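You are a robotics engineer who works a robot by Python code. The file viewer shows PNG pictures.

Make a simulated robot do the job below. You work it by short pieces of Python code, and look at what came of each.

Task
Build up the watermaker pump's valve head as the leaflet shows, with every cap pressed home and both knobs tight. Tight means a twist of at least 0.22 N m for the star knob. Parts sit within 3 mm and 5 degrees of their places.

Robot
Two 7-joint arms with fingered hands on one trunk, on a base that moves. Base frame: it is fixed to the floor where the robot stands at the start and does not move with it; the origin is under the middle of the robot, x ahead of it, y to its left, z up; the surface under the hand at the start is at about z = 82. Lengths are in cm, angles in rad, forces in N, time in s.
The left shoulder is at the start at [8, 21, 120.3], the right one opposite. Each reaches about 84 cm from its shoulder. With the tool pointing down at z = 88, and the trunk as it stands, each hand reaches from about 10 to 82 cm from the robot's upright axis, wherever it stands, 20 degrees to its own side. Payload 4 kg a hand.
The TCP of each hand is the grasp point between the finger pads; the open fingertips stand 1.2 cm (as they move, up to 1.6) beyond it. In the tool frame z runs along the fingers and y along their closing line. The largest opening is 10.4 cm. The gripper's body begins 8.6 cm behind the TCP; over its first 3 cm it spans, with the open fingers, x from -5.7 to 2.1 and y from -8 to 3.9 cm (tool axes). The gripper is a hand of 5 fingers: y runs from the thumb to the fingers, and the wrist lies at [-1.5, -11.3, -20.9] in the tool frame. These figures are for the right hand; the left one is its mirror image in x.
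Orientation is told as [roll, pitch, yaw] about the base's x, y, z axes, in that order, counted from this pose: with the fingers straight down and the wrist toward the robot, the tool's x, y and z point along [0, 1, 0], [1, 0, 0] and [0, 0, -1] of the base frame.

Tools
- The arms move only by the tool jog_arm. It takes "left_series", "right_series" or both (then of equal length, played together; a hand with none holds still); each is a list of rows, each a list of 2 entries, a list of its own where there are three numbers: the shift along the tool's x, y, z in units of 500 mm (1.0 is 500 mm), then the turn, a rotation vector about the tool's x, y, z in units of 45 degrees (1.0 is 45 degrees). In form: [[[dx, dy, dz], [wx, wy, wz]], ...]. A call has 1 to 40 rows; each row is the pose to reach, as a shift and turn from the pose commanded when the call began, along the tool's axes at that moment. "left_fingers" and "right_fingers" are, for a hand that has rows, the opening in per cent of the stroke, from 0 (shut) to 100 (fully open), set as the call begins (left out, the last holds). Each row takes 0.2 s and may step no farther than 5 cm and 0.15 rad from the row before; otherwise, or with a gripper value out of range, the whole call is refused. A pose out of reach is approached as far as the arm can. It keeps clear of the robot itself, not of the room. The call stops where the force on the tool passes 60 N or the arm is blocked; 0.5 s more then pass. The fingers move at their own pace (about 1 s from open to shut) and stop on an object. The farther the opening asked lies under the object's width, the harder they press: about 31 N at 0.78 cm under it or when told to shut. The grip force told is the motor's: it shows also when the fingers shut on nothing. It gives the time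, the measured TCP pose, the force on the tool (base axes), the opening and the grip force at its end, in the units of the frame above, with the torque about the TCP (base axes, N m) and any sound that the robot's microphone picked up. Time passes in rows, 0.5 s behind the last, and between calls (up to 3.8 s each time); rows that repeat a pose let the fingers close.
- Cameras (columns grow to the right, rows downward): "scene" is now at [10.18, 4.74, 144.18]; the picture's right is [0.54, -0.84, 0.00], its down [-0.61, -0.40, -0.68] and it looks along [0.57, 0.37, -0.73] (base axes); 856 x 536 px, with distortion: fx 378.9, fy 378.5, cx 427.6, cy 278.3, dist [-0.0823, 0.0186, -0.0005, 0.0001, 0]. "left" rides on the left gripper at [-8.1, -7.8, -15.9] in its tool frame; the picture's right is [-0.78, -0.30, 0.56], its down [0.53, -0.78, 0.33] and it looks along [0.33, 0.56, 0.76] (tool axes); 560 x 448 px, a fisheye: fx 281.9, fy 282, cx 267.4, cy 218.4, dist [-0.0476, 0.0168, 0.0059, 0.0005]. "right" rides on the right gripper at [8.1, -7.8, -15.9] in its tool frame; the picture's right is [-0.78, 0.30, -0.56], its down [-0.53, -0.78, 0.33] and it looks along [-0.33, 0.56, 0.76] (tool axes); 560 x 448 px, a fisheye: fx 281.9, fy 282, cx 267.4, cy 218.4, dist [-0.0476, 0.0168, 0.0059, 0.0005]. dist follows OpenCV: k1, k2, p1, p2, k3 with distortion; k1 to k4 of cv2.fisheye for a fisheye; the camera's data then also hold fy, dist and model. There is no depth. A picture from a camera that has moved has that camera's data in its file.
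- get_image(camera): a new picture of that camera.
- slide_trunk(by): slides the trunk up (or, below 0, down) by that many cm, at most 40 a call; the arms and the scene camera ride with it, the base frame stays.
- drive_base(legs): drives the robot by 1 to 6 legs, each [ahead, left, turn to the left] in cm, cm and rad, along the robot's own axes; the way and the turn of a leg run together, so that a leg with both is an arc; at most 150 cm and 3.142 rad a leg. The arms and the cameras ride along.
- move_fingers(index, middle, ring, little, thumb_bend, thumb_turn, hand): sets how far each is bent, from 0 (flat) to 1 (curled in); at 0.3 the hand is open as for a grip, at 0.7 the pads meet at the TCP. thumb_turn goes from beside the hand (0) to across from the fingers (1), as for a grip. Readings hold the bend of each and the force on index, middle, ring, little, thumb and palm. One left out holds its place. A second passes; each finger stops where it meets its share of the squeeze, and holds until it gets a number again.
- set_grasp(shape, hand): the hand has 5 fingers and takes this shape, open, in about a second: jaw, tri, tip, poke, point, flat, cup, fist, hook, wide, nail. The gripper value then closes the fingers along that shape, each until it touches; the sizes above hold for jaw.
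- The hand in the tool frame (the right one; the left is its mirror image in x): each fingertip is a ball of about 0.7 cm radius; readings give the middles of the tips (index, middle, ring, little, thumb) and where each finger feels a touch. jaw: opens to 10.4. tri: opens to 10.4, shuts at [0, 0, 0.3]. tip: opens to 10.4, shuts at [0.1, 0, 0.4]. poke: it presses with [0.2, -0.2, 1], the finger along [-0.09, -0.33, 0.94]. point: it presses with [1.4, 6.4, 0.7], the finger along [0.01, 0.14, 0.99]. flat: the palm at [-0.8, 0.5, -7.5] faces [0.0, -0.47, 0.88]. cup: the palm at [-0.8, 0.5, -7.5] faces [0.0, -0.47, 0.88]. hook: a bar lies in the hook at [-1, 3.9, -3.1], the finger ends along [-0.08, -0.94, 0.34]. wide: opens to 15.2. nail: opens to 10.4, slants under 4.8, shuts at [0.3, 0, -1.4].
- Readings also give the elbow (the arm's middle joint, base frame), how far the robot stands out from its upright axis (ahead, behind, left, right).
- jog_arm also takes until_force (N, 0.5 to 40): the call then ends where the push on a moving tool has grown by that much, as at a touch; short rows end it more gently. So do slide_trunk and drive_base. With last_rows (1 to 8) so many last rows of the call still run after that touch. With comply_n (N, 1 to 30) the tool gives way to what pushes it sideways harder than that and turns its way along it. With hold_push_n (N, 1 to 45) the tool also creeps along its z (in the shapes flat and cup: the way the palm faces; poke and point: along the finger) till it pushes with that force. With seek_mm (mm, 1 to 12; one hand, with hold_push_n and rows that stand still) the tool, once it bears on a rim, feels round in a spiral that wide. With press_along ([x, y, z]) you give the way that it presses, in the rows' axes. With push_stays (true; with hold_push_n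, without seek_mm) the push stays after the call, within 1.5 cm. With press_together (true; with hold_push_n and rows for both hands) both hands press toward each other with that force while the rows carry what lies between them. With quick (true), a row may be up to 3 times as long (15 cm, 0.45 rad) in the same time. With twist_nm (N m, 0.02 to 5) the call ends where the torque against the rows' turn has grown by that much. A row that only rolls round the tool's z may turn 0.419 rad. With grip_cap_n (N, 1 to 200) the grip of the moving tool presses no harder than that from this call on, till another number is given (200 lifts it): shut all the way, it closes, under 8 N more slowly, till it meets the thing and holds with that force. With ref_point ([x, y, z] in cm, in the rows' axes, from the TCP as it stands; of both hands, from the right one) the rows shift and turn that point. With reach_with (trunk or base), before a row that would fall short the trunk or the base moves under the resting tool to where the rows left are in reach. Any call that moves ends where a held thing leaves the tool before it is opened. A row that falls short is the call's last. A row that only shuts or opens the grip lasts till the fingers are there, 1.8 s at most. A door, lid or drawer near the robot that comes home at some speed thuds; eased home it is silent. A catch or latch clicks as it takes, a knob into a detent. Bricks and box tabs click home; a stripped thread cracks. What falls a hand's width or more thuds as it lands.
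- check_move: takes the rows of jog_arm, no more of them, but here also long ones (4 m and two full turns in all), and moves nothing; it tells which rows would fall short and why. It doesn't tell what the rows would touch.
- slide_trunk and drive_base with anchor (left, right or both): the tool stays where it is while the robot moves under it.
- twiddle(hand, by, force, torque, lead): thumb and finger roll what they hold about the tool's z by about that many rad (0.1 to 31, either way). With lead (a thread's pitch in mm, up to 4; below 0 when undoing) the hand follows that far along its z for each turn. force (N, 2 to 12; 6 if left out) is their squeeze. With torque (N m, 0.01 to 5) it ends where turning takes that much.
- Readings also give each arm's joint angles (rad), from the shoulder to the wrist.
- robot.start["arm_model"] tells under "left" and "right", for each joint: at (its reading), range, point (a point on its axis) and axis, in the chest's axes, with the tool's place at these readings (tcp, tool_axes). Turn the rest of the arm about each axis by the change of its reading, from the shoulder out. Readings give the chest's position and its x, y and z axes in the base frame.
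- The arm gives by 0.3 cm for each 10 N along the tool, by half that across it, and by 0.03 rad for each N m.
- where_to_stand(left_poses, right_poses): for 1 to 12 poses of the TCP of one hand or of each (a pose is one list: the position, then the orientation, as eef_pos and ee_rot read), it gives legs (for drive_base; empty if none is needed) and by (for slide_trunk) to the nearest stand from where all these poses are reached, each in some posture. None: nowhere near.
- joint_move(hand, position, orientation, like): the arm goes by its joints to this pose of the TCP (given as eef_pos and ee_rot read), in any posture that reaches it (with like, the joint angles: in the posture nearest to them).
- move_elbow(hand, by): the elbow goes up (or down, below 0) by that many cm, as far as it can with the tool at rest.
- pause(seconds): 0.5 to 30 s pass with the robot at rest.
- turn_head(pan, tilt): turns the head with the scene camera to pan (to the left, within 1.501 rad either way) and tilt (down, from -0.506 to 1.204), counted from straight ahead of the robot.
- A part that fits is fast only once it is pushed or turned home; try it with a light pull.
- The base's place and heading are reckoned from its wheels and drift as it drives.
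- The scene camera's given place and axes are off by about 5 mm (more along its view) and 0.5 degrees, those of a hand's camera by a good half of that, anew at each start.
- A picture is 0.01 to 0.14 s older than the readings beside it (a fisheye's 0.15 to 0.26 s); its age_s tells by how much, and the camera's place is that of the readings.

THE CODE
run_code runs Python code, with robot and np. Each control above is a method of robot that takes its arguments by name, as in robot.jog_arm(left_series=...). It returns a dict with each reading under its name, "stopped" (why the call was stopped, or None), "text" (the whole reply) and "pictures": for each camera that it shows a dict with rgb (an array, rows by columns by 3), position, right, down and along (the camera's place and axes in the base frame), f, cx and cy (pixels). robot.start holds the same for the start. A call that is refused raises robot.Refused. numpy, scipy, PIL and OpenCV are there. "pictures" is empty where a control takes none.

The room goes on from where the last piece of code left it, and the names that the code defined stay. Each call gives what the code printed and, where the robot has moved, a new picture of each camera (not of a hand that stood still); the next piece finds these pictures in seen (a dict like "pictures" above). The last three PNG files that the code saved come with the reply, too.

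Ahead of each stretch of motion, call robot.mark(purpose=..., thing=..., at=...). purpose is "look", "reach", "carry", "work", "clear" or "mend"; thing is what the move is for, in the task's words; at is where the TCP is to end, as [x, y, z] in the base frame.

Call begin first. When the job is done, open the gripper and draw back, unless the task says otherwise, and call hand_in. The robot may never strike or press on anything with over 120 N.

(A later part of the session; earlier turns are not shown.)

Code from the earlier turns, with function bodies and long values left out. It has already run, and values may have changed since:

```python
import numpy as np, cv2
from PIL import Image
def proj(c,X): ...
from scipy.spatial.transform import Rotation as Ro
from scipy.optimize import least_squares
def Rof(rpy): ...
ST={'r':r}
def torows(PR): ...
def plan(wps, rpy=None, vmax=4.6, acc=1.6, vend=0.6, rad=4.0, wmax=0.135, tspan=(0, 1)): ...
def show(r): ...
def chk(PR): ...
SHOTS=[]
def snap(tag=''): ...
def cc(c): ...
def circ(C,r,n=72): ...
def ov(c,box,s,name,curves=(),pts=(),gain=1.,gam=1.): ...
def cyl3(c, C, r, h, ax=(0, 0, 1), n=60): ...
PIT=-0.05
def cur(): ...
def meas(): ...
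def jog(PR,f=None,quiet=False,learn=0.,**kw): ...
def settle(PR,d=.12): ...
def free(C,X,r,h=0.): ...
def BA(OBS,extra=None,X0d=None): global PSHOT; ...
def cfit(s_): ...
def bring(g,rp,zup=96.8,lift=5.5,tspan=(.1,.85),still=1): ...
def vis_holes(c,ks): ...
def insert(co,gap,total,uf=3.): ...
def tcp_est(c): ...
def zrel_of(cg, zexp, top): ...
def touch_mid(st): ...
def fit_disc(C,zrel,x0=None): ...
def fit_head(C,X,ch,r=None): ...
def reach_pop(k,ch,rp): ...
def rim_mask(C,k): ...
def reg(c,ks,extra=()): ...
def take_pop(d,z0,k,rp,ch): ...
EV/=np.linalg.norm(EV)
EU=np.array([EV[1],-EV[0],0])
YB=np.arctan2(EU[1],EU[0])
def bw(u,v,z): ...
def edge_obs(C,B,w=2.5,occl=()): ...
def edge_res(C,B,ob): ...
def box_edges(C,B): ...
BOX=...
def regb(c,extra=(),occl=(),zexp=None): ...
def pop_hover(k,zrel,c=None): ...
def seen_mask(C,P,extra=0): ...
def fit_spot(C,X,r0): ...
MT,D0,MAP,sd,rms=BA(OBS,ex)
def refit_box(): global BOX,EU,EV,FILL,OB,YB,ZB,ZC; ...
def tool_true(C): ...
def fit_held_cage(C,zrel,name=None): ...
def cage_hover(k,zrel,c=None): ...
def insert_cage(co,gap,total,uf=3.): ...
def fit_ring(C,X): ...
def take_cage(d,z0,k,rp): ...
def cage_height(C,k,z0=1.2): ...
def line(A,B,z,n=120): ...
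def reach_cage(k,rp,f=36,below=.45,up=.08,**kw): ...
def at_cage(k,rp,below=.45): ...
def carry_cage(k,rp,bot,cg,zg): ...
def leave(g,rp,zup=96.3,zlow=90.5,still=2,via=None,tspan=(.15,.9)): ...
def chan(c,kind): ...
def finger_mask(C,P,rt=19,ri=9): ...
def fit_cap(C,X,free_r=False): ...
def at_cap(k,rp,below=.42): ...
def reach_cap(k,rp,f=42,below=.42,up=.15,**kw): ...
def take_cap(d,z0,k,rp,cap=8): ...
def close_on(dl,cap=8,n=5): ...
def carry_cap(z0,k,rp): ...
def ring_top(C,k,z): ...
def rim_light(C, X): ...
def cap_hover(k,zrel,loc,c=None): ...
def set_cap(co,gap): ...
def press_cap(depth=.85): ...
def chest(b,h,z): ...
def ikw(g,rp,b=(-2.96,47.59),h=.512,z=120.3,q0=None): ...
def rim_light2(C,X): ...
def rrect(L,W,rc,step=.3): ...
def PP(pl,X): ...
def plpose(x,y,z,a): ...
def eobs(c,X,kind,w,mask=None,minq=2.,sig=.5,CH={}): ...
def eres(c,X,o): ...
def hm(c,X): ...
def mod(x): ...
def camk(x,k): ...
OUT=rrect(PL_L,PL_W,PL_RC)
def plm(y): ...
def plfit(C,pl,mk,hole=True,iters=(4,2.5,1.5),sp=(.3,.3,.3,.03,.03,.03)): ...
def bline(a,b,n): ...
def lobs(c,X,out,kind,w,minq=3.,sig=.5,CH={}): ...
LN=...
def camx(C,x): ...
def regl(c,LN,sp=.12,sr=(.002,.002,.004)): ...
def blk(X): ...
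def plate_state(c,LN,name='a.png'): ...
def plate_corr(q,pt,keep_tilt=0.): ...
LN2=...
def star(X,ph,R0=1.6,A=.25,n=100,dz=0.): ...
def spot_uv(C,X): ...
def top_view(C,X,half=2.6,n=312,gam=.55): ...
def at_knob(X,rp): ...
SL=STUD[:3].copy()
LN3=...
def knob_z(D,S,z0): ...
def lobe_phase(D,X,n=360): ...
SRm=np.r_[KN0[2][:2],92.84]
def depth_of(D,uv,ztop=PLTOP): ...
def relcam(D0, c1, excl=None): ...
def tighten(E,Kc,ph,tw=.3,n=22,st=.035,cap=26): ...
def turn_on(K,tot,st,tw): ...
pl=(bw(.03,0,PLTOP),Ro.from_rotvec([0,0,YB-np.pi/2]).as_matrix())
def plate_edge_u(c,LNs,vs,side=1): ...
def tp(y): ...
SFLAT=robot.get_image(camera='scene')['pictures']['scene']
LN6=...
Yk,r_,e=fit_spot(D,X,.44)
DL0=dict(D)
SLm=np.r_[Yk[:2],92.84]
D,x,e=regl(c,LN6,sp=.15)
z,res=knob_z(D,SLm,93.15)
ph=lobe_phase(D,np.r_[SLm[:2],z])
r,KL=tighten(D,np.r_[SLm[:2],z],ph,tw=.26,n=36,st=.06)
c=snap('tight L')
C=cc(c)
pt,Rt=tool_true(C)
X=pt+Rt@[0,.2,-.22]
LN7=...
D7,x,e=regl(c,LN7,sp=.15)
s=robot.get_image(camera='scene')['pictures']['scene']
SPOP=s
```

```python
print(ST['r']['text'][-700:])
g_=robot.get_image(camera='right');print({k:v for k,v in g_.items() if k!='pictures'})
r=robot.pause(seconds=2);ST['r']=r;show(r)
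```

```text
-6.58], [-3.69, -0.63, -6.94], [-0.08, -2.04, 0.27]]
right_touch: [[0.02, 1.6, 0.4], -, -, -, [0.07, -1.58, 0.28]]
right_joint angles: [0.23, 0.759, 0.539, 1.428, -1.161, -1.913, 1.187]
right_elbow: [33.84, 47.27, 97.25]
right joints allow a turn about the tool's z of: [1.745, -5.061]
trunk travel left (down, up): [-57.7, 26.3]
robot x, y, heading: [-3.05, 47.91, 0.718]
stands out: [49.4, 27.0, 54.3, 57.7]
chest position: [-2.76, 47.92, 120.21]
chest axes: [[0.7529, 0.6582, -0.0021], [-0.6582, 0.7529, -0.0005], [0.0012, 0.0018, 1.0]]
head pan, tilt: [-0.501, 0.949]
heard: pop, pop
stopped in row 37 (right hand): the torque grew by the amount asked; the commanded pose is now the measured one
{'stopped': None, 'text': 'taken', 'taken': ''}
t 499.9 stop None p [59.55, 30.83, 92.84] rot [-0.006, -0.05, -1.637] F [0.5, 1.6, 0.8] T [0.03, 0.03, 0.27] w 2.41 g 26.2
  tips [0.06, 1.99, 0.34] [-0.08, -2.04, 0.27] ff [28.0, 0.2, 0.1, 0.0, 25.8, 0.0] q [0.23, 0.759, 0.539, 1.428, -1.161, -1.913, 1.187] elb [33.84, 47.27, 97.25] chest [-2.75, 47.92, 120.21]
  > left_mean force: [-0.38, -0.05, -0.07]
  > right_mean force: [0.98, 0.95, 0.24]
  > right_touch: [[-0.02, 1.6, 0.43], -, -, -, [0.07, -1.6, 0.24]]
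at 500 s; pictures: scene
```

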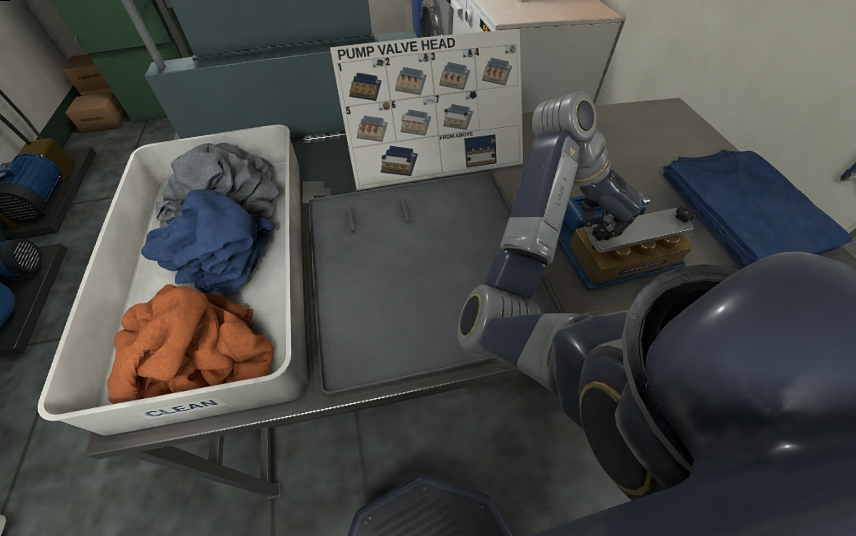

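```python
def rot_about(K,tot,st,still=0,dz=0.):
    p,R=cur();n=max(int(round(abs(tot)/st)),1);PR=[]
    for i in range(1,n+1):
        Q=Ro.from_rotvec([0,0,tot*i/n]).as_matrix();PR.append((K+Q@(p-K)+[0,0,dz*i/n],Q@R))
    return PR+[PR[-1]]*still
robot.mark(purpose='mend',thing='star knob',at=[59.4,30.5,92.9])
p,R=cur();print(KL,p+R@[0.02,.2,-.22]);KL2=(KL+p+R@[0.02,.2,-.22])/2
r=jog(rot_about(KL2,1.5,.1,still=2,dz=.04));c=snap('eased L');C=cc(c);pt,Rt=tool_true(C);X=pt+Rt@[0,.2,-.22];print(np.degrees(lobe_phase(C,X)))
s=robot.get_image(camera='scene')['pictures']['scene']
Image.fromarray(np.vstack([ov(S_,(570,195,710,275),9,None,gam=.7) for S_ in(SPOP,s)])).save('b.png')
```

```text
[59.574 30.642 93.204] [59.558 30.63  93.07 ]
err [-0.132  0.027  0.04 ] [ 0.001 -0.001 -0.008]
t 503.6 stop None p [59.25, 30.66, 92.92] rot [-0.003, -0.051, -0.145] F [-1.9, -0.5, -0.8] T [0.0, -0.02, -0.04] w 2.37 g 26.2
  tips [0.2, 1.87, 0.41] [-0.37, -2.01, 0.36] ff [26.8, 0.0, 0.1, 0.1, 24.4, 0.0] q [0.393, 0.464, 0.654, 1.92, -0.131, -1.602, -0.283] elb [28.26, 41.9, 92.51] chest [-2.78, 47.87, 120.22]
  > left_mean force: [0.03, 0.47, -0.05]
  > right_mean force: [-1.73, -0.01, 0.43]
  > right_touch: [[0.21, 1.6, 0.37], -, -, -, [-0.18, -1.58, 0.36]]
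  > right joints allow a turn about the tool's z of: [3.491, -1.047]
39.428526260209814
at 504 s; pictures: scene, right, b.png
```

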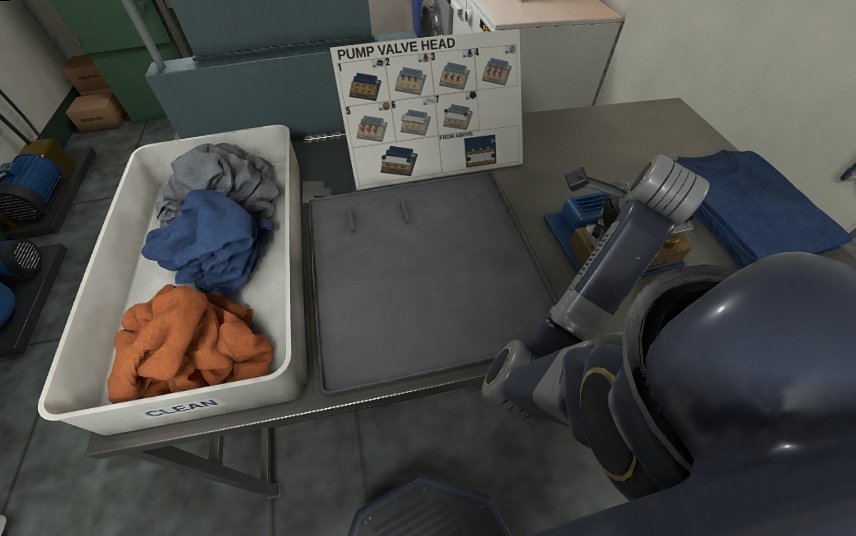

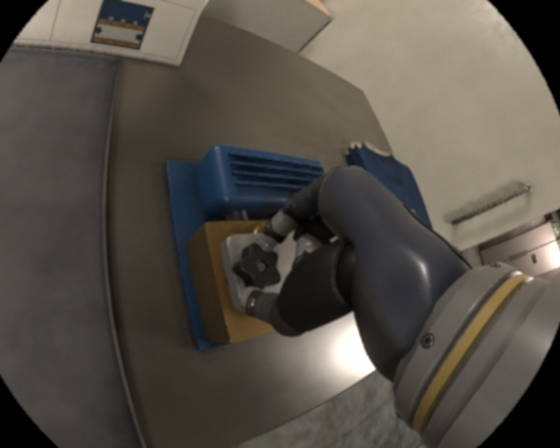

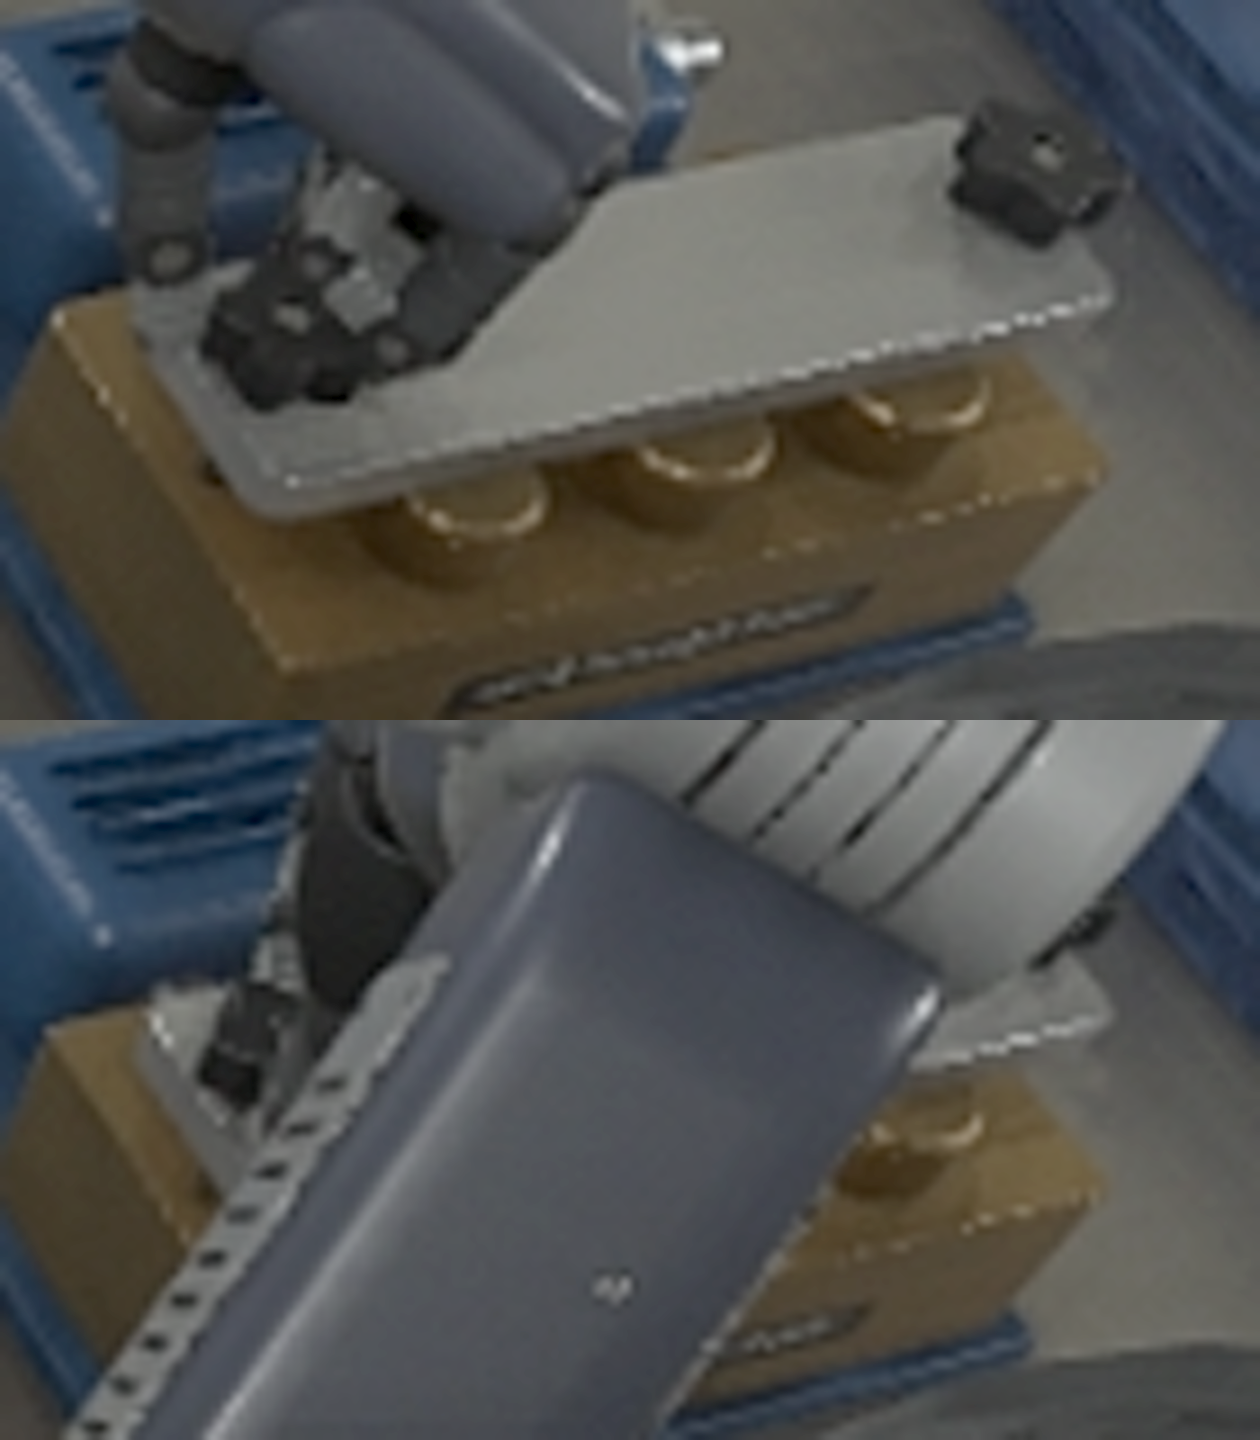

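```python
KL2=KL2+[-.04,0,0]
for tot in(.55,.25,.2,.15,.15):
    r=jog(rot_about(KL2,-tot,.07,still=1),quiet=True,twist_nm=.2)
    print(r['t'],r['stopped'],r['right_ee_rot'][2],'T',r['right_wrist_torque'],'F',r['right_wrist_force'],[l for l in r['text'].split('\n') if 'heard' in l])
    if r['stopped'] or 'heard' in r['text'] or r['right_wrist_torque'][2]>.14: break
```

```text
505.5 None -0.684 T [0.03, -0.01, 0.08] F [0.2, 1.3, -0.3] []
506.7 None -0.938 T [0.02, 0.02, 0.12] F [0.9, 0.9, -0.7] []
507.8 None -1.133 T [0.01, 0.02, 0.13] F [0.9, 1.5, 0.6] []
508.5 None -1.283 T [0.03, 0.0, 0.16] F [1.8, 1.5, -0.2] []
at 509 s; pictures: scene, right
```

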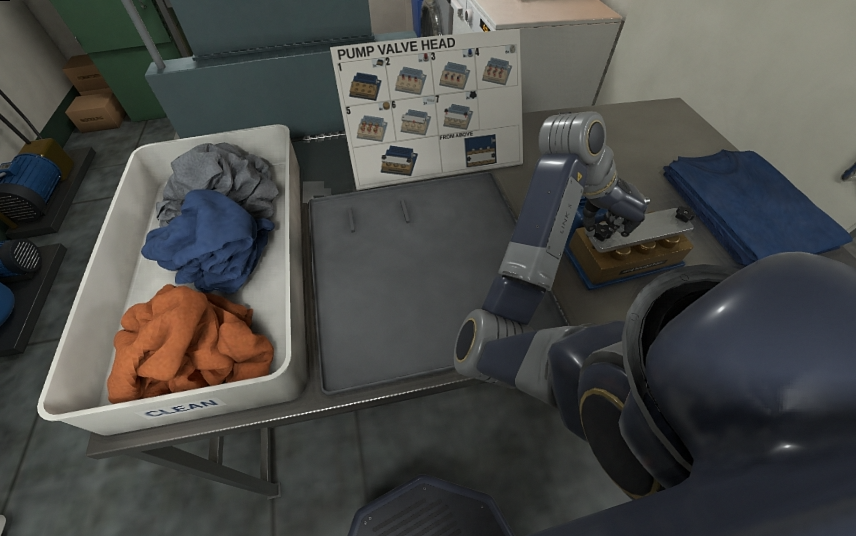

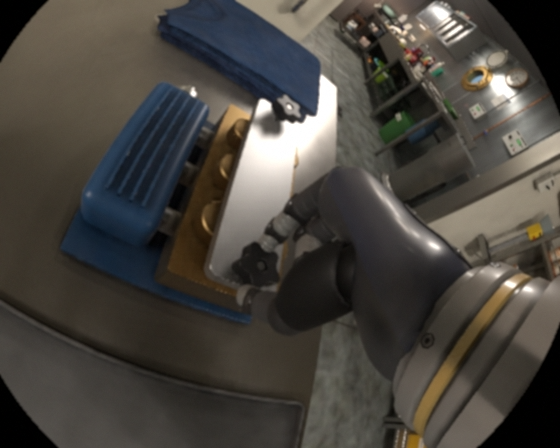

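```python
for i in(55,56):
    Ck,x,e=regb(SHOTS[i]);Y,e1=rim_light(Ck,MAP['hB3']+[0,0,1.76]);u=proj(Ck,Y)
    s_=least_squares(lambda z:proj(Ck,np.r_[MAP['hB3'][:2],z[0]])-u,[90.]);print(SHOTS[i]['tag'],SHOTS[i]['st']['right_eef_pos'],SHOTS[i]['st']['right_wrist_force'],tool_true(Ck)[0],s_.x,s_.fun,e1)
T={s_['tag']:s_ for s_ in SHOTS}
obs=[(regl(T['knob over L'],LN6,sp=.15)[0],(170+467/6-.4,200+172/6-.4)),(regl(T['plate over studs 2'],LN)[0],(60+568/4.5-.4,140+135/4.5-.4)),(regl(T['plate down'],LN2)[0],(60+620/4.5-.4,140+75/4.5-.4)),(regl(T['twiddled L'],LN6,sp=.15)[0],(170+468/5-.4,200+97/5-.4))]
s_=least_squares(lambda X:np.concatenate([proj(C_,X)-u_ for C_,u_ in obs]),bw(8,8,92));print('motor corner',blk(s_.x),s_.fun.round(1))
```

```text
cap on hB3 [68.83, 18.31, 89.76] [0.4, 0.3, 1.7] [68.754 18.302 89.823] [89.987] [-0.055 -0.133] [0.12, 21]
cap pressed hB3 [68.92, 18.25, 89.63] [-4.2, -0.6, 13.1] [68.748 18.272 89.622] [90.036] [0.09  0.212] [0.13, 22]
motor corner [ 7.745  7.597 87.74 ] [-0.1 -0.3  0.   0.4 -0.3  0.   0.3 -0.2]
at 509 s; pictures: none, as the robot has not moved
```

```python
r=jog(rot_about(KL2,.5,.125),quiet=True);print(r['right_ee_rot'],r['right_wrist_torque'],'heard' in r['text'])
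PH_L=None
FO2=np.array([.1,.14,0]);rpF=[0,-.3,YB];TIP=np.array([.2,-.2,1.])
PF=bw(-3.8,5.6,90.02)+FO2;g=PF+[0,0,2.2]-Rof(rpF)@TIP
robot.mark(purpose='mend',thing='cap',at=list(PF-Rof(rpF)@TIP))
p,R=cur()
PR=[(p+[0,0,.03],R),(p+[0,0,.3],R)]+settle(plan([p+[0,0,2.6],[g[0],g[1],95.3]],rpF,rad=1.5,tspan=(.2,1)))
t=chk(PR);assert 'every row is in reach' in t
r=jog(PR,f=44,learn=.15)
r=robot.set_grasp(shape='poke',hand='right');ST['r']=r;show(r);print(r['right_fingertips'])
c=snap('poke over F1')
```

```text
[-0.005, -0.05, -0.795] [0.0, 0.05, -0.16] False
every row is in reach
right fingertips at the last pose, as now bent (base frame): [[59.4, 26.2, 95.6], [56.4, 23.7, 101.0], [56.8, 22.0, 101.5], [57.2, 20.8, 101.9], [55.8, 25.0, 94.5]]
err [-0.168  0.101  0.07 ] [-0.001 -0.003 -0.001]
t 515.7 stop None p [57.73, 25.38, 95.37] rot [-0.002, -0.302, 0.485] F [0.9, -0.6, 1.0] T [0.01, 0.01, 0.02] w 4.66 g 0.0
  tips [0.02, 3.0, 0.44] [-0.01, -3.09, 0.29] ff [0.1, 0.1, 0.0, 0.0, 0.1, 0.0] q [0.81, 0.56, 0.766, 1.78, 0.553, -1.864, -1.058] elb [31.77, 37.02, 94.09] chest [-2.74, 47.96, 120.1]
  > right joints allow a turn about the tool's z of: [4.538, -2.793]
  > heard: snap, snap
t 517.3 stop None p [57.71, 25.33, 95.34] rot [-0.002, -0.302, 0.485] F [0.7, 0.3, -0.4] T [0.0, -0.04, -0.02] w 0.01 g 0.0
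  tips [0.22, 0.4, 0.44] [1.07, 0.09, -3.74] ff [0.0, 0.0, 0.0, 0.0, 0.0, 0.0] q [0.81, 0.56, 0.766, 1.78, 0.555, -1.864, -1.059] elb [31.77, 37.02, 94.09] chest [-2.74, 47.96, 120.1]
[[0.22, 0.4, 0.44], [-0.94, -0.28, -4.22], [-2.55, -0.85, -5.2], [-3.84, -0.73, -5.71], [1.07, 0.09, -3.74]]
at 517 s; pictures: scene, right
```

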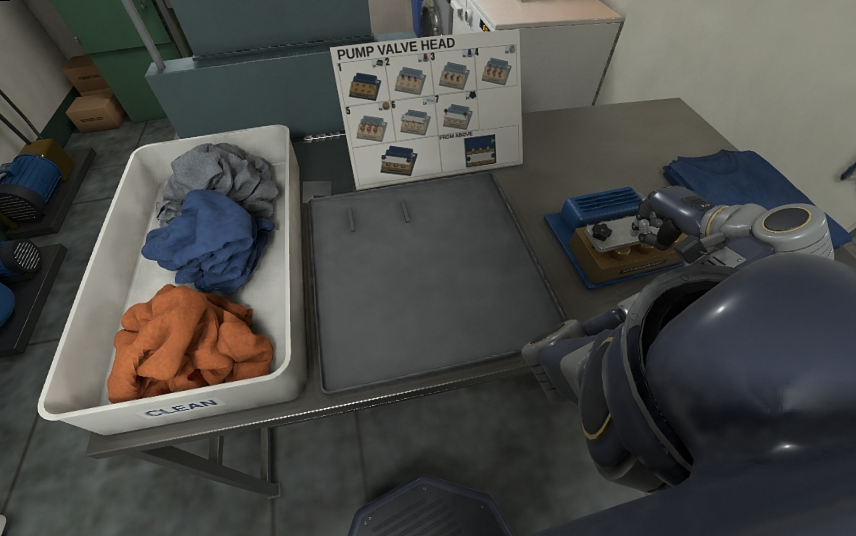

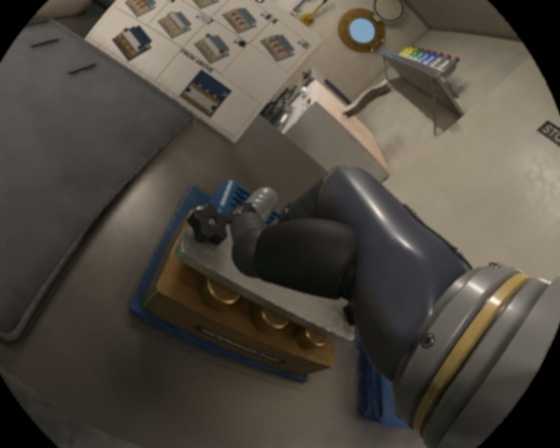

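```python
def heard(r): return [l for l in r['text'].split('\n') if 'heard' in l]
rp=[0,PIT,.08];g=np.array([68.14,13.98,92.93])
robot.mark(purpose='reach',thing='star knob',at=list(g))
r=robot.set_grasp(shape='tip',hand='right');ST['r']=r;print(heard(r))
PR=settle(plan([[g[0],g[1],96.],g],rp,rad=2.5,tspan=(0,.6)));PR+=[PR[-1]]*2
t=chk(PR);assert 'every row is in reach' in t
r=jog(PR,f=44,learn=.15)
c=snap('at R again');D,x,e=regl(c,LN3,sp=.15);pt,Rt=tool_true(D);print(x,e,pt)
z,res=knob_z(D,SRm,93.15);X=np.r_[SRm[:2],93.15];ph=lobe_phase(D,X);print(z,res,np.degrees(ph),Rt.T@(X-pt))
Image.fromarray(top_view(D,X,n=520)).save('a.png')
```

```text
[]
every row is in reach
right fingertips at the last pose, as now bent (base frame): [[73.4, 14.3, 92.8], [67.5, 13.0, 97.7], [67.1, 11.3, 98.4], [67.1, 10.1, 99.1], [62.1, 13.5, 92.6]]
err [-0.19 -0.04  0.05] [ 0.003 -0.003 -0.005]
t 521.6 stop None p [67.95, 13.94, 92.98] rot [0.003, -0.053, 0.075] F [-0.8, 0.7, 0.2] T [0.01, 0.03, 0.02] w 4.45 g 0.0
  tips [-0.05, 3.0, 0.37] [0.04, -2.96, 0.4] ff [0.0, 0.1, 0.0, 0.0, 0.1, 0.0] q [0.969, 0.895, 0.613, 1.218, 0.045, -1.52, -0.85] elb [39.21, 32.9, 99.91] chest [-2.69, 47.94, 120.12]
  > left_mean force: [-0.04, -0.31, -0.34]
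  > right_mean force: [-0.26, -0.03, 0.34]
  > right joints allow a turn about the tool's z of: [2.443, -1.222]
[-0.093  0.015 -0.097 -0.     0.    -0.005] [(45, 0.11), (12, 0.11), (12, 0.1), (4, 0.8), (2, 0.51)] [67.791 13.81  92.904]
93.189 [0.32 0.73] 39.73814654080513 [ 0.072  0.31  -0.231]
at 522 s; pictures: scene, right, a.png
```

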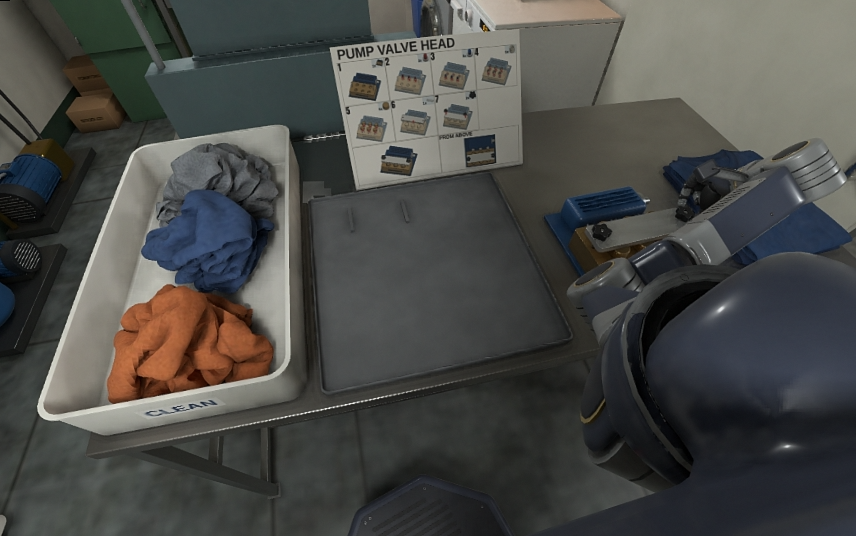

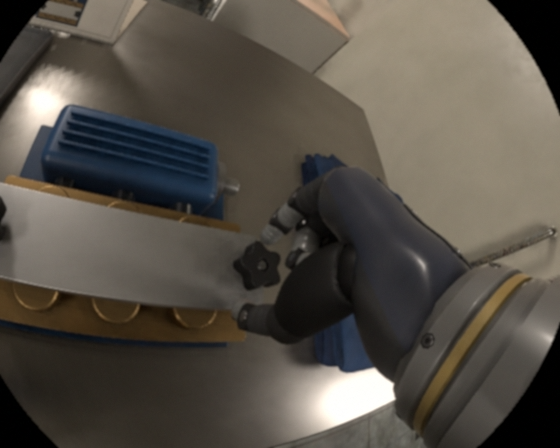

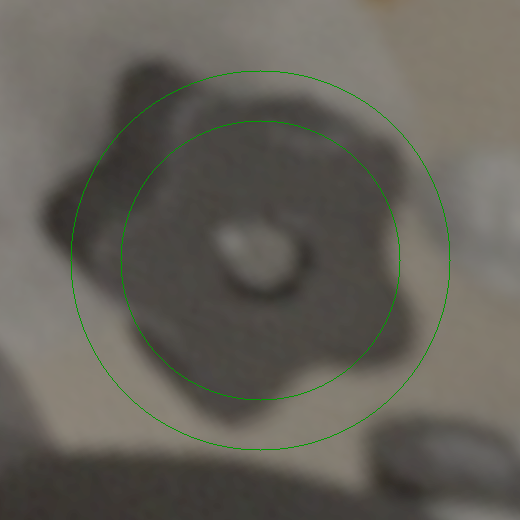

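```python
robot.mark(purpose='work',thing='star knob',at=[68.1,13.95,92.9])
r,KR=tighten(D,X+[.03,-.03,0],ph,tw=.19,n=30,st=.06);print(heard(r))
```

```text
knob in tool [ 0.04   0.337 -0.229] da -0.004916981638663276 lobe False move [0.108 0.026 0.006]
t 525.5 stop stopped in row 14 (right hand): the torque grew by the amount asked; the commanded pose is now the measured one p [68.4, 14.23, 92.81] rot [0.005, -0.052, -0.441] F [2.0, 0.3, -0.4] T [-0.02, -0.01, 0.09] w 2.18 g 26.1
  tips [0.21, 1.72, 0.41] [0.39, -1.61, 0.14] ff [24.0, 0.0, 0.0, 0.1, 20.7, 0.0] q [0.798, 0.819, 0.614, 1.356, -0.276, -1.356, -0.288] elb [37.86, 36.68, 98.68] chest [-2.57, 47.79, 120.27]
  > right_touch: [[0.08, 1.36, 0.33], -, -, -, [0.34, -1.17, 0.2]]
  > right joints allow a turn about the tool's z of: [1.92, -1.745]
  > stopped in row 14 (right hand): the torque grew by the amount asked; the commanded pose is now the measured one
turned 0.5153336418241157
[]
at 526 s; pictures: scene, right
```

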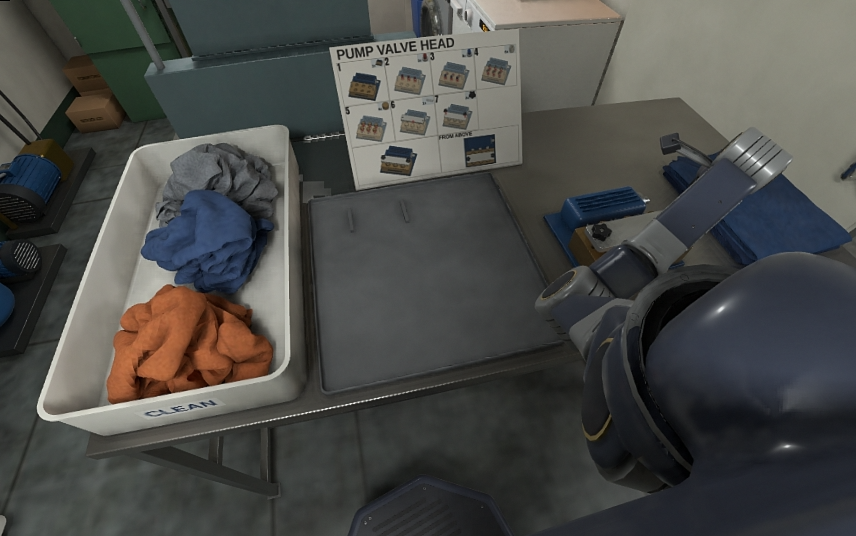

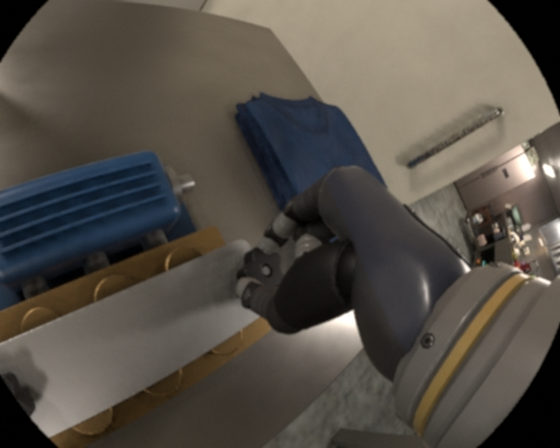

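```python
c=snap('tight R3');C=cc(c);pt,Rt=tool_true(C);X=pt+Rt@[-.2,.1,-.3];X[2]=93.15
ov(C,(225,230,305,315),10,'b.png',curves=[circ(X,.46,20)],gam=.55)
Image.fromarray(top_view(C,X,n=520)).save('a.png');print(np.degrees(lobe_phase(C,X)),pt,KR,ST['pc'])
```

```text
25.245972721058834 [68.415 14.284 92.83 ] [68.367 14.022 93.201] [68.4  14.23 92.81]
at 526 s; pictures: b.png, a.png
```

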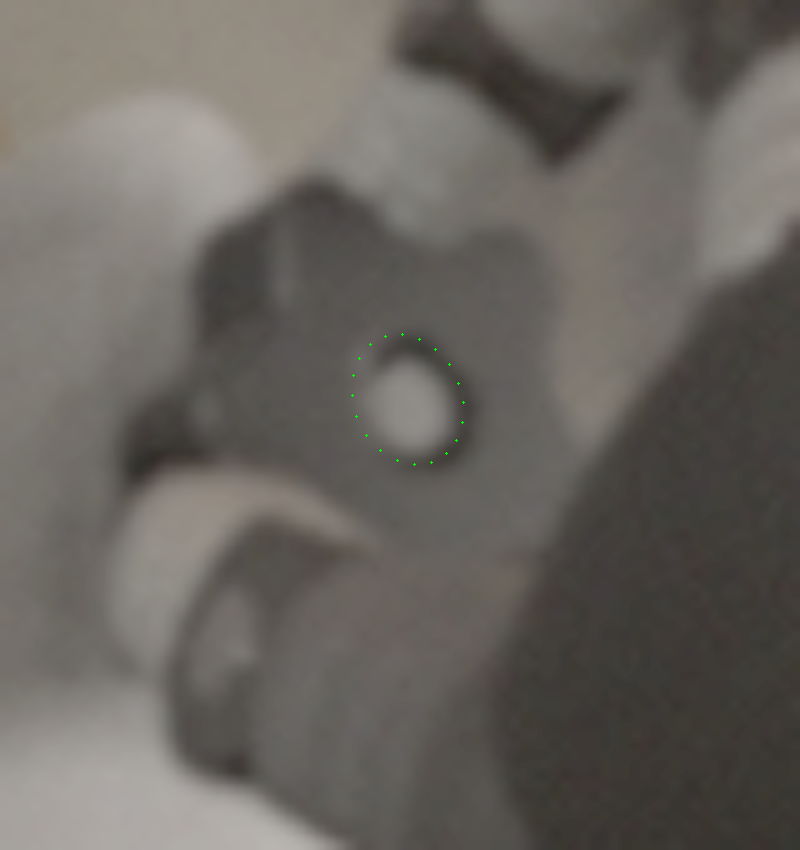

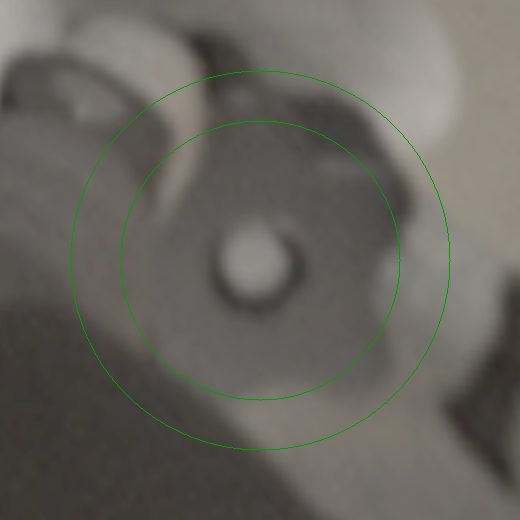

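```python
KR=np.array([68.39,13.99,93.15])
def top_up(K,goal,maxturn,st=.05):
    t0=ST['r']['right_wrist_torque'][2];y0=ST['r']['right_ee_rot'][2]
    PR=rot_about(K,-maxturn,st);t=robot.check_move(right_series=torows(PR))['text'];assert 'every row is in reach' in t,t
    r=jog(PR,twist_nm=max(goal-t0,.04));print('turned',round(y0-r['right_ee_rot'][2],3),heard(r));return r
r=top_up(KR,.2,1.3)
c=snap('tight R4');C=cc(c);pt,Rt=tool_true(C);X=pt+Rt@[-.24,.1,-.3];X[2]=93.15
Image.fromarray(top_view(C,X,n=520)).save('a.png');print(np.degrees(lobe_phase(C,X)))
```

```text
t 526.9 stop stopped in row 3 (right hand): the torque grew by the amount asked; the commanded pose is now the measured one p [68.57, 14.32, 92.79] rot [0.004, -0.051, -0.512] F [0.5, 1.0, 0.3] T [0.02, 0.01, 0.12] w 2.11 g 25.8
  tips [-0.02, 1.7, 0.32] [0.1, -1.49, 0.18] ff [24.6, 0.0, 0.0, 0.0, 22.8, 0.0] q [0.777, 0.82, 0.609, 1.354, -0.337, -1.344, -0.197] elb [37.57, 37.0, 98.75] chest [-2.59, 47.82, 120.27]
  > right_touch: [[-0.12, 1.34, 0.29], -, -, -, [0.1, -1.27, 0.19]]
  > right joints allow a turn about the tool's z of: [1.92, -1.745]
  > stopped in row 3 (right hand): the torque grew by the amount asked; the commanded pose is now the measured one
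turned 0.071 []
22.155813880340173
at 527 s; pictures: scene, right, a.png
```

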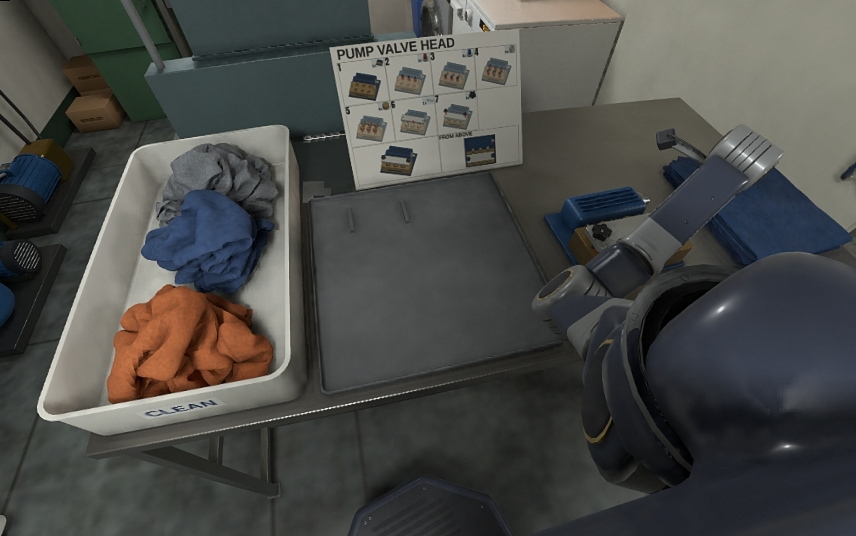

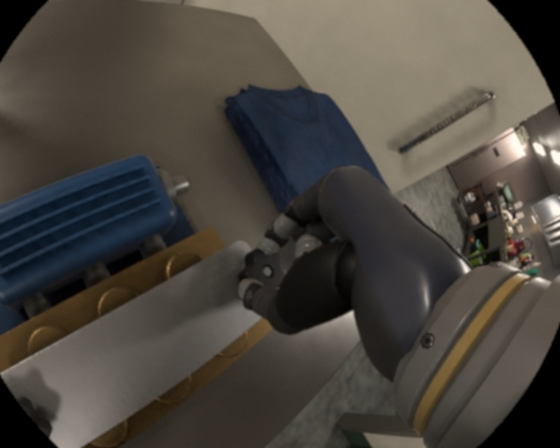

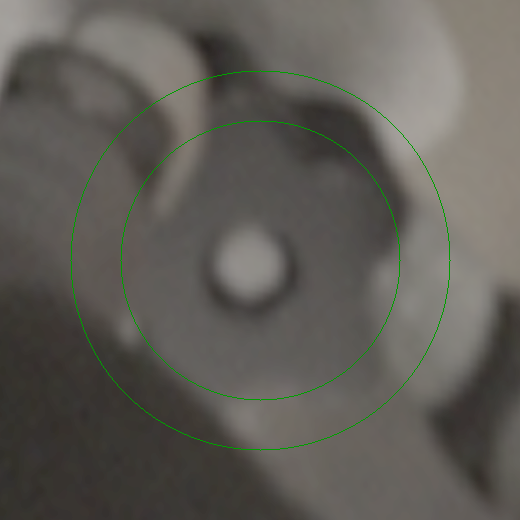

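```python
def step_turn(K,goal,step=.1,nmax=8):
    for i in range(nmax):
        r=jog(rot_about(K,-step,step/2,still=1),quiet=True);T_=r['right_wrist_torque'];F_=np.array(r['right_wrist_force']);d_=(np.array(r['right_eef_pos'])-K)/100
        Tk=T_[2]+d_[0]*F_[1]-d_[1]*F_[0]
        print(r['t'],r['stopped'],'yaw',r['right_ee_rot'][2],'T',T_[2],'about knob',round(Tk,3),'F',F_,'w',r['right_width'],r['right_touch'][0],r['right_touch'][4],heard(r))
        if r['stopped'] or heard(r) or Tk>=goal: break
    return r
r=step_turn(KR,.2,nmax=5)
c=snap('tight R5');C=cc(c);pt,Rt=tool_true(C);X=pt+Rt@[-.3,.1,-.3];X[2]=93.15
Image.fromarray(top_view(C,X,n=520)).save('a.png');print(np.degrees(lobe_phase(C,X)))
```

```text
527.7 None yaw -0.612 T 0.19 about knob 0.184 F [2.2 2.1 0.1] w 2.09 [-0.22, 1.44, 0.53] [-0.08, -1.28, 0.2] []
528.5 None yaw -0.711 T 0.22 about knob 0.219 F [1.9 2.2 0.5] w 2.12 [-0.1, 1.43, 0.43] [0.01, -1.3, 0.2] ['heard: pop']
17.25550133113563
at 529 s; pictures: scene, right, a.png
```

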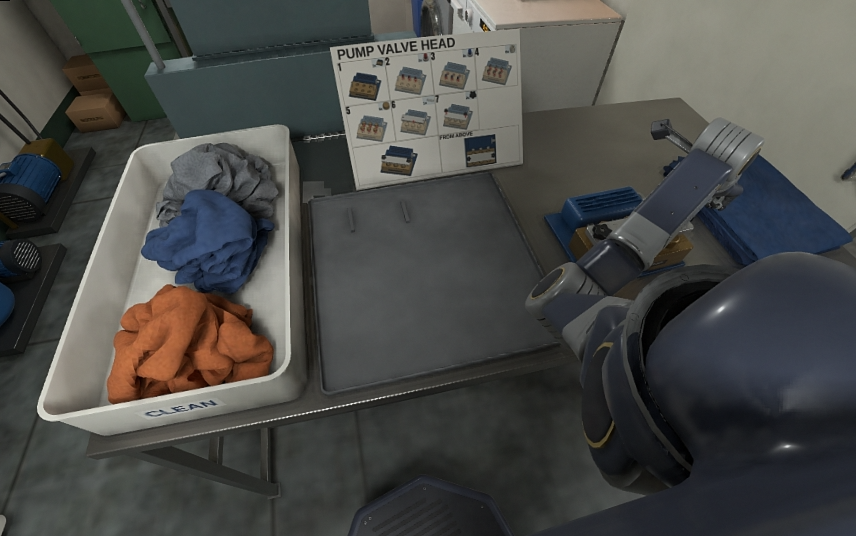

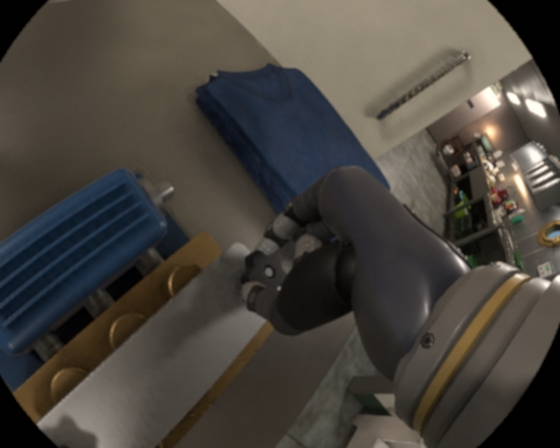

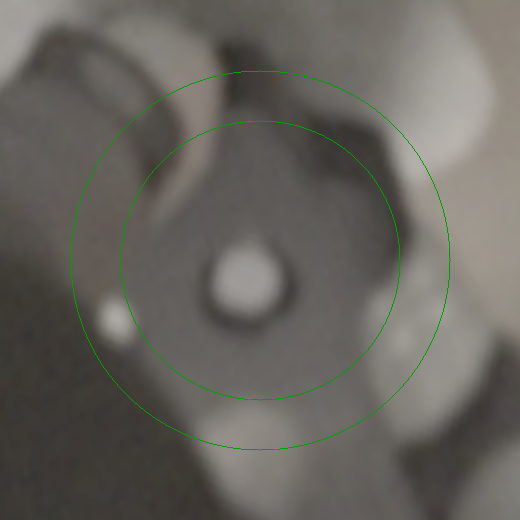

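```python
POPS=1
for i in range(4):
    r=step_turn(KR,.26,step=.07,nmax=1);POPS+=r['text'].count('pop')-r['text'].count('snap')
    if r['right_wrist_torque'][2]>=.265: break
r=robot.pause(seconds=.5);ST['r']=r;print(r['right_wrist_torque'],heard(r));POPS+=r['text'].count('pop')-r['text'].count('snap');print('open pops',POPS)
c=snap('tight R6');C=cc(c);pt,Rt=tool_true(C);X=pt+Rt@[-.4,.1,-.3];X[2]=93.15
Image.fromarray(top_view(C,X,n=520)).save('a.png');print(np.degrees(lobe_phase(C,X)))
```

```text
529.2 None yaw -0.78 T 0.22 about knob 0.22 F [ 2.   2.3 -0.1] w 2.12 [-0.13, 1.36, 0.42] [-0.02, -1.3, 0.22] []
530.0 None yaw -0.85 T 0.26 about knob 0.252 F [2.8 1.6 0. ] w 2.16 [-0.22, 1.33, 0.4] [0.04, -1.34, 0.24] []
530.7 None yaw -0.921 T 0.27 about knob 0.261 F [2.7 0.4 0.3] w 2.16 [-0.2, 1.42, 0.42] [0.09, -1.32, 0.19] []
[0.06, 0.01, 0.21] []
open pops 1
1.2326360373684764
at 531 s; pictures: scene, right, a.png
```

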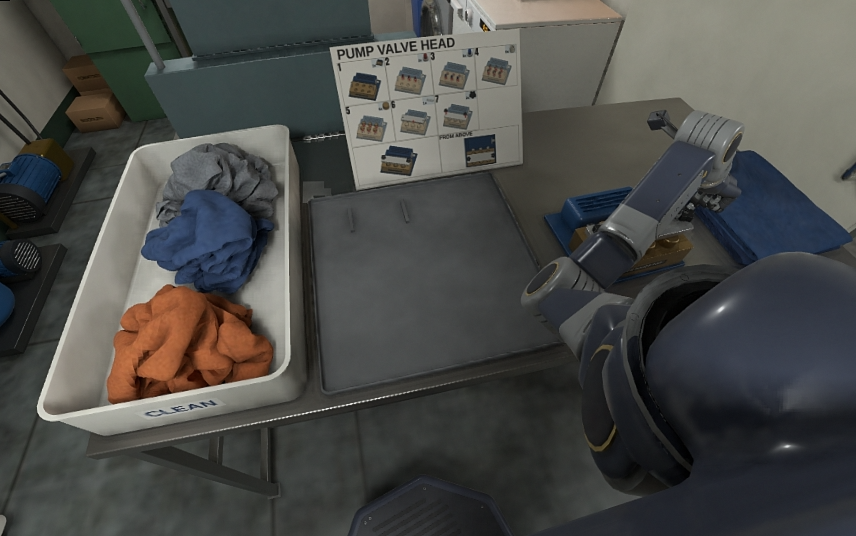

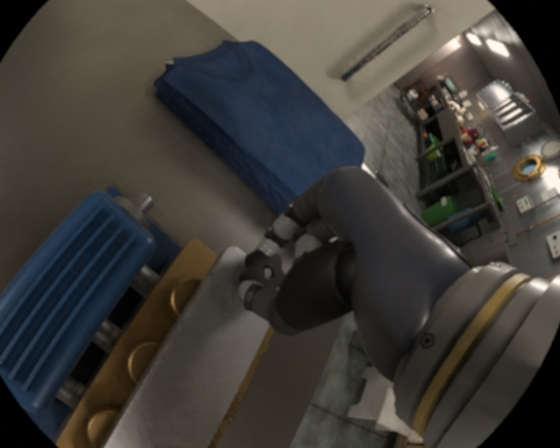

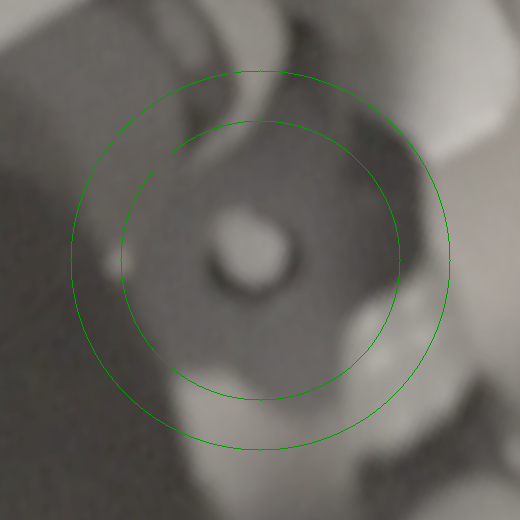

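```python
Ts=[]
for i in range(4):
    r=step_turn(KR+[.03,.02,0],.3,step=.11,nmax=1);POPS+=r['text'].count('pop')-r['text'].count('snap');Ts.append(r['right_wrist_torque'][2])
    if len(Ts)>1 and np.mean(Ts[-2:])>=.295: break
print('open pops',POPS)
```

```text
532.0 None yaw -1.033 T 0.28 about knob 0.271 F [ 3.7 -0.4  0.8] w 2.16 [-0.23, 1.36, 0.41] [0.12, -1.29, 0.22] []
532.7 None yaw -1.137 T 0.31 about knob 0.304 F [ 4.   0.6 -0.1] w 2.16 [-0.13, 1.4, 0.42] [0.1, -1.34, 0.15] []
open pops 1
at 533 s; pictures: scene, right
```

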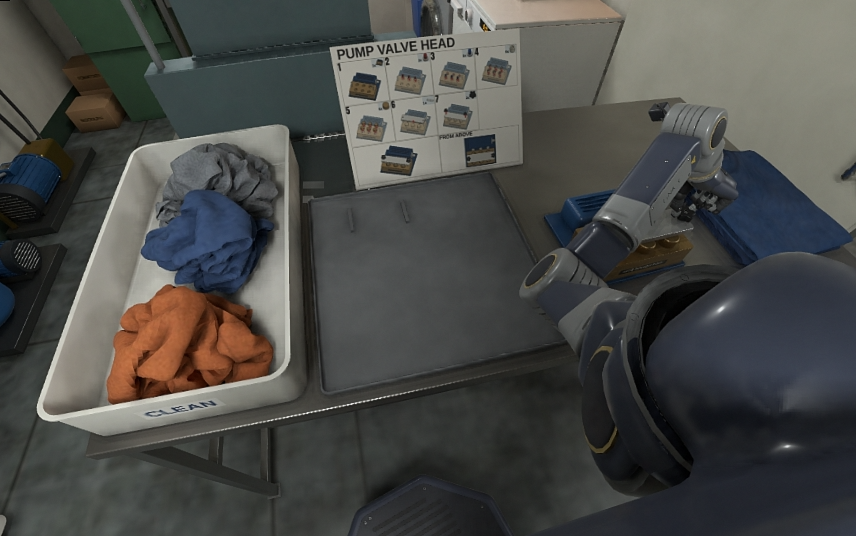

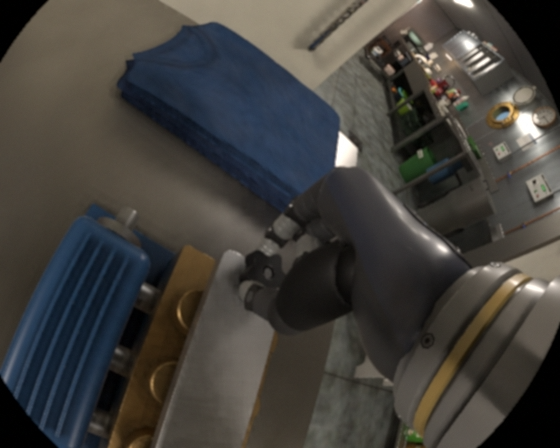

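```python
T={s_['tag']:s_ for s_ in SHOTS};cL=T['poke over F1']
DL,x,e=regl(cL,LN6[:1]+[(bline((-4.9,BOX[3]),(-1,BOX[3]),10),EV)],sp=.15);XL=np.r_[SL[:2],93.13];phL=lobe_phase(DL,XL);print(np.degrees(phL),e)
Image.fromarray(top_view(DL,XL,n=520)).save('b.png')
val=phL+np.pi/5+2*np.pi/5*np.arange(-3,3);yl=val-np.radians(18);yawL=yl[np.argmin(abs(yl-.1))];print('yaw',yawL)
rp=[0,PIT,yawL];OFFV=np.array([-.38,.06,.33]);g=XL+[.1,.16,-.56]-Rof(rp)@OFFV
robot.mark(purpose='reach',thing='star knob',at=list(g))
p,R=cur();p1=p+R@[-.2,.05,0]+[0,0,.05];keep=ST['pc'];ST['pc']=p1
try: PR=settle(plan([[p1[0],p1[1],96.2],[g[0],g[1],96.2],g],rp,rad=2.5,tspan=(.15,.85)))
finally: ST['pc']=keep
PR=[(p,R),(p1,R)]+PR+[PR[-1]]*2
t=chk(PR);assert 'every row is in reach' in t
r=jog(PR,f=44,learn=.15);POPS+=r['text'].count('pop')-r['text'].count('snap');print('open pops',POPS)
c=snap('at L again');D,x,e=regl(c,LN6,sp=.15);pt,Rt=tool_true(D);print(x,e,pt)
z,res=knob_z(D,SLm,93.13);ph=lobe_phase(D,XL);print(z,res,np.degrees(ph),Rt.T@(XL-pt))
Image.fromarray(top_view(D,XL,n=520)).save('a.png')
```

```text
57.691686123390646 [(50, 0.2), (10, 0.29)]
yaw 0.06443207780335247
every row is in reach
right fingertips at the last pose, as now bent (base frame): [[61.1, 31.2, 92.9], [58.9, 30.1, 99.0], [58.8, 28.5, 99.7], [58.7, 27.3, 100.1], [57.8, 31.0, 92.8]]
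err [0.037 0.094 0.163] [ 0.    -0.003 -0.006]
t 539.0 stop None p [59.46, 31.11, 93.06] rot [0.0, -0.053, 0.058] F [-0.2, -0.2, -0.2] T [-0.06, -0.01, 0.02] w 4.6 g 0.0
  tips [-0.01, 2.97, 0.44] [-0.04, -3.07, 0.3] ff [0.0, 0.0, 0.0, 0.0, 0.0, 0.0] q [0.492, 0.482, 0.614, 1.89, 0.031, -1.656, -0.466] elb [28.96, 40.76, 92.88] chest [-2.71, 47.85, 120.22]
  > left_mean force: [-0.02, 0.04, 0.3]
  > right_mean force: [0.16, 0.19, -0.3]
  > right joints allow a turn about the tool's z of: [3.665, -3.316]
  > heard: snap
open pops 0
[ 0.013 -0.096  0.035 -0.    -0.    -0.001] [(35, 0.18), (25, 0.2), (6, 0.19)] [59.339 31.023 93.072]
93.129 [0.04 0.11] 52.35280797983706 [-0.546  0.059 -0.055]
at 539 s; pictures: scene, right, b.png, a.png
```

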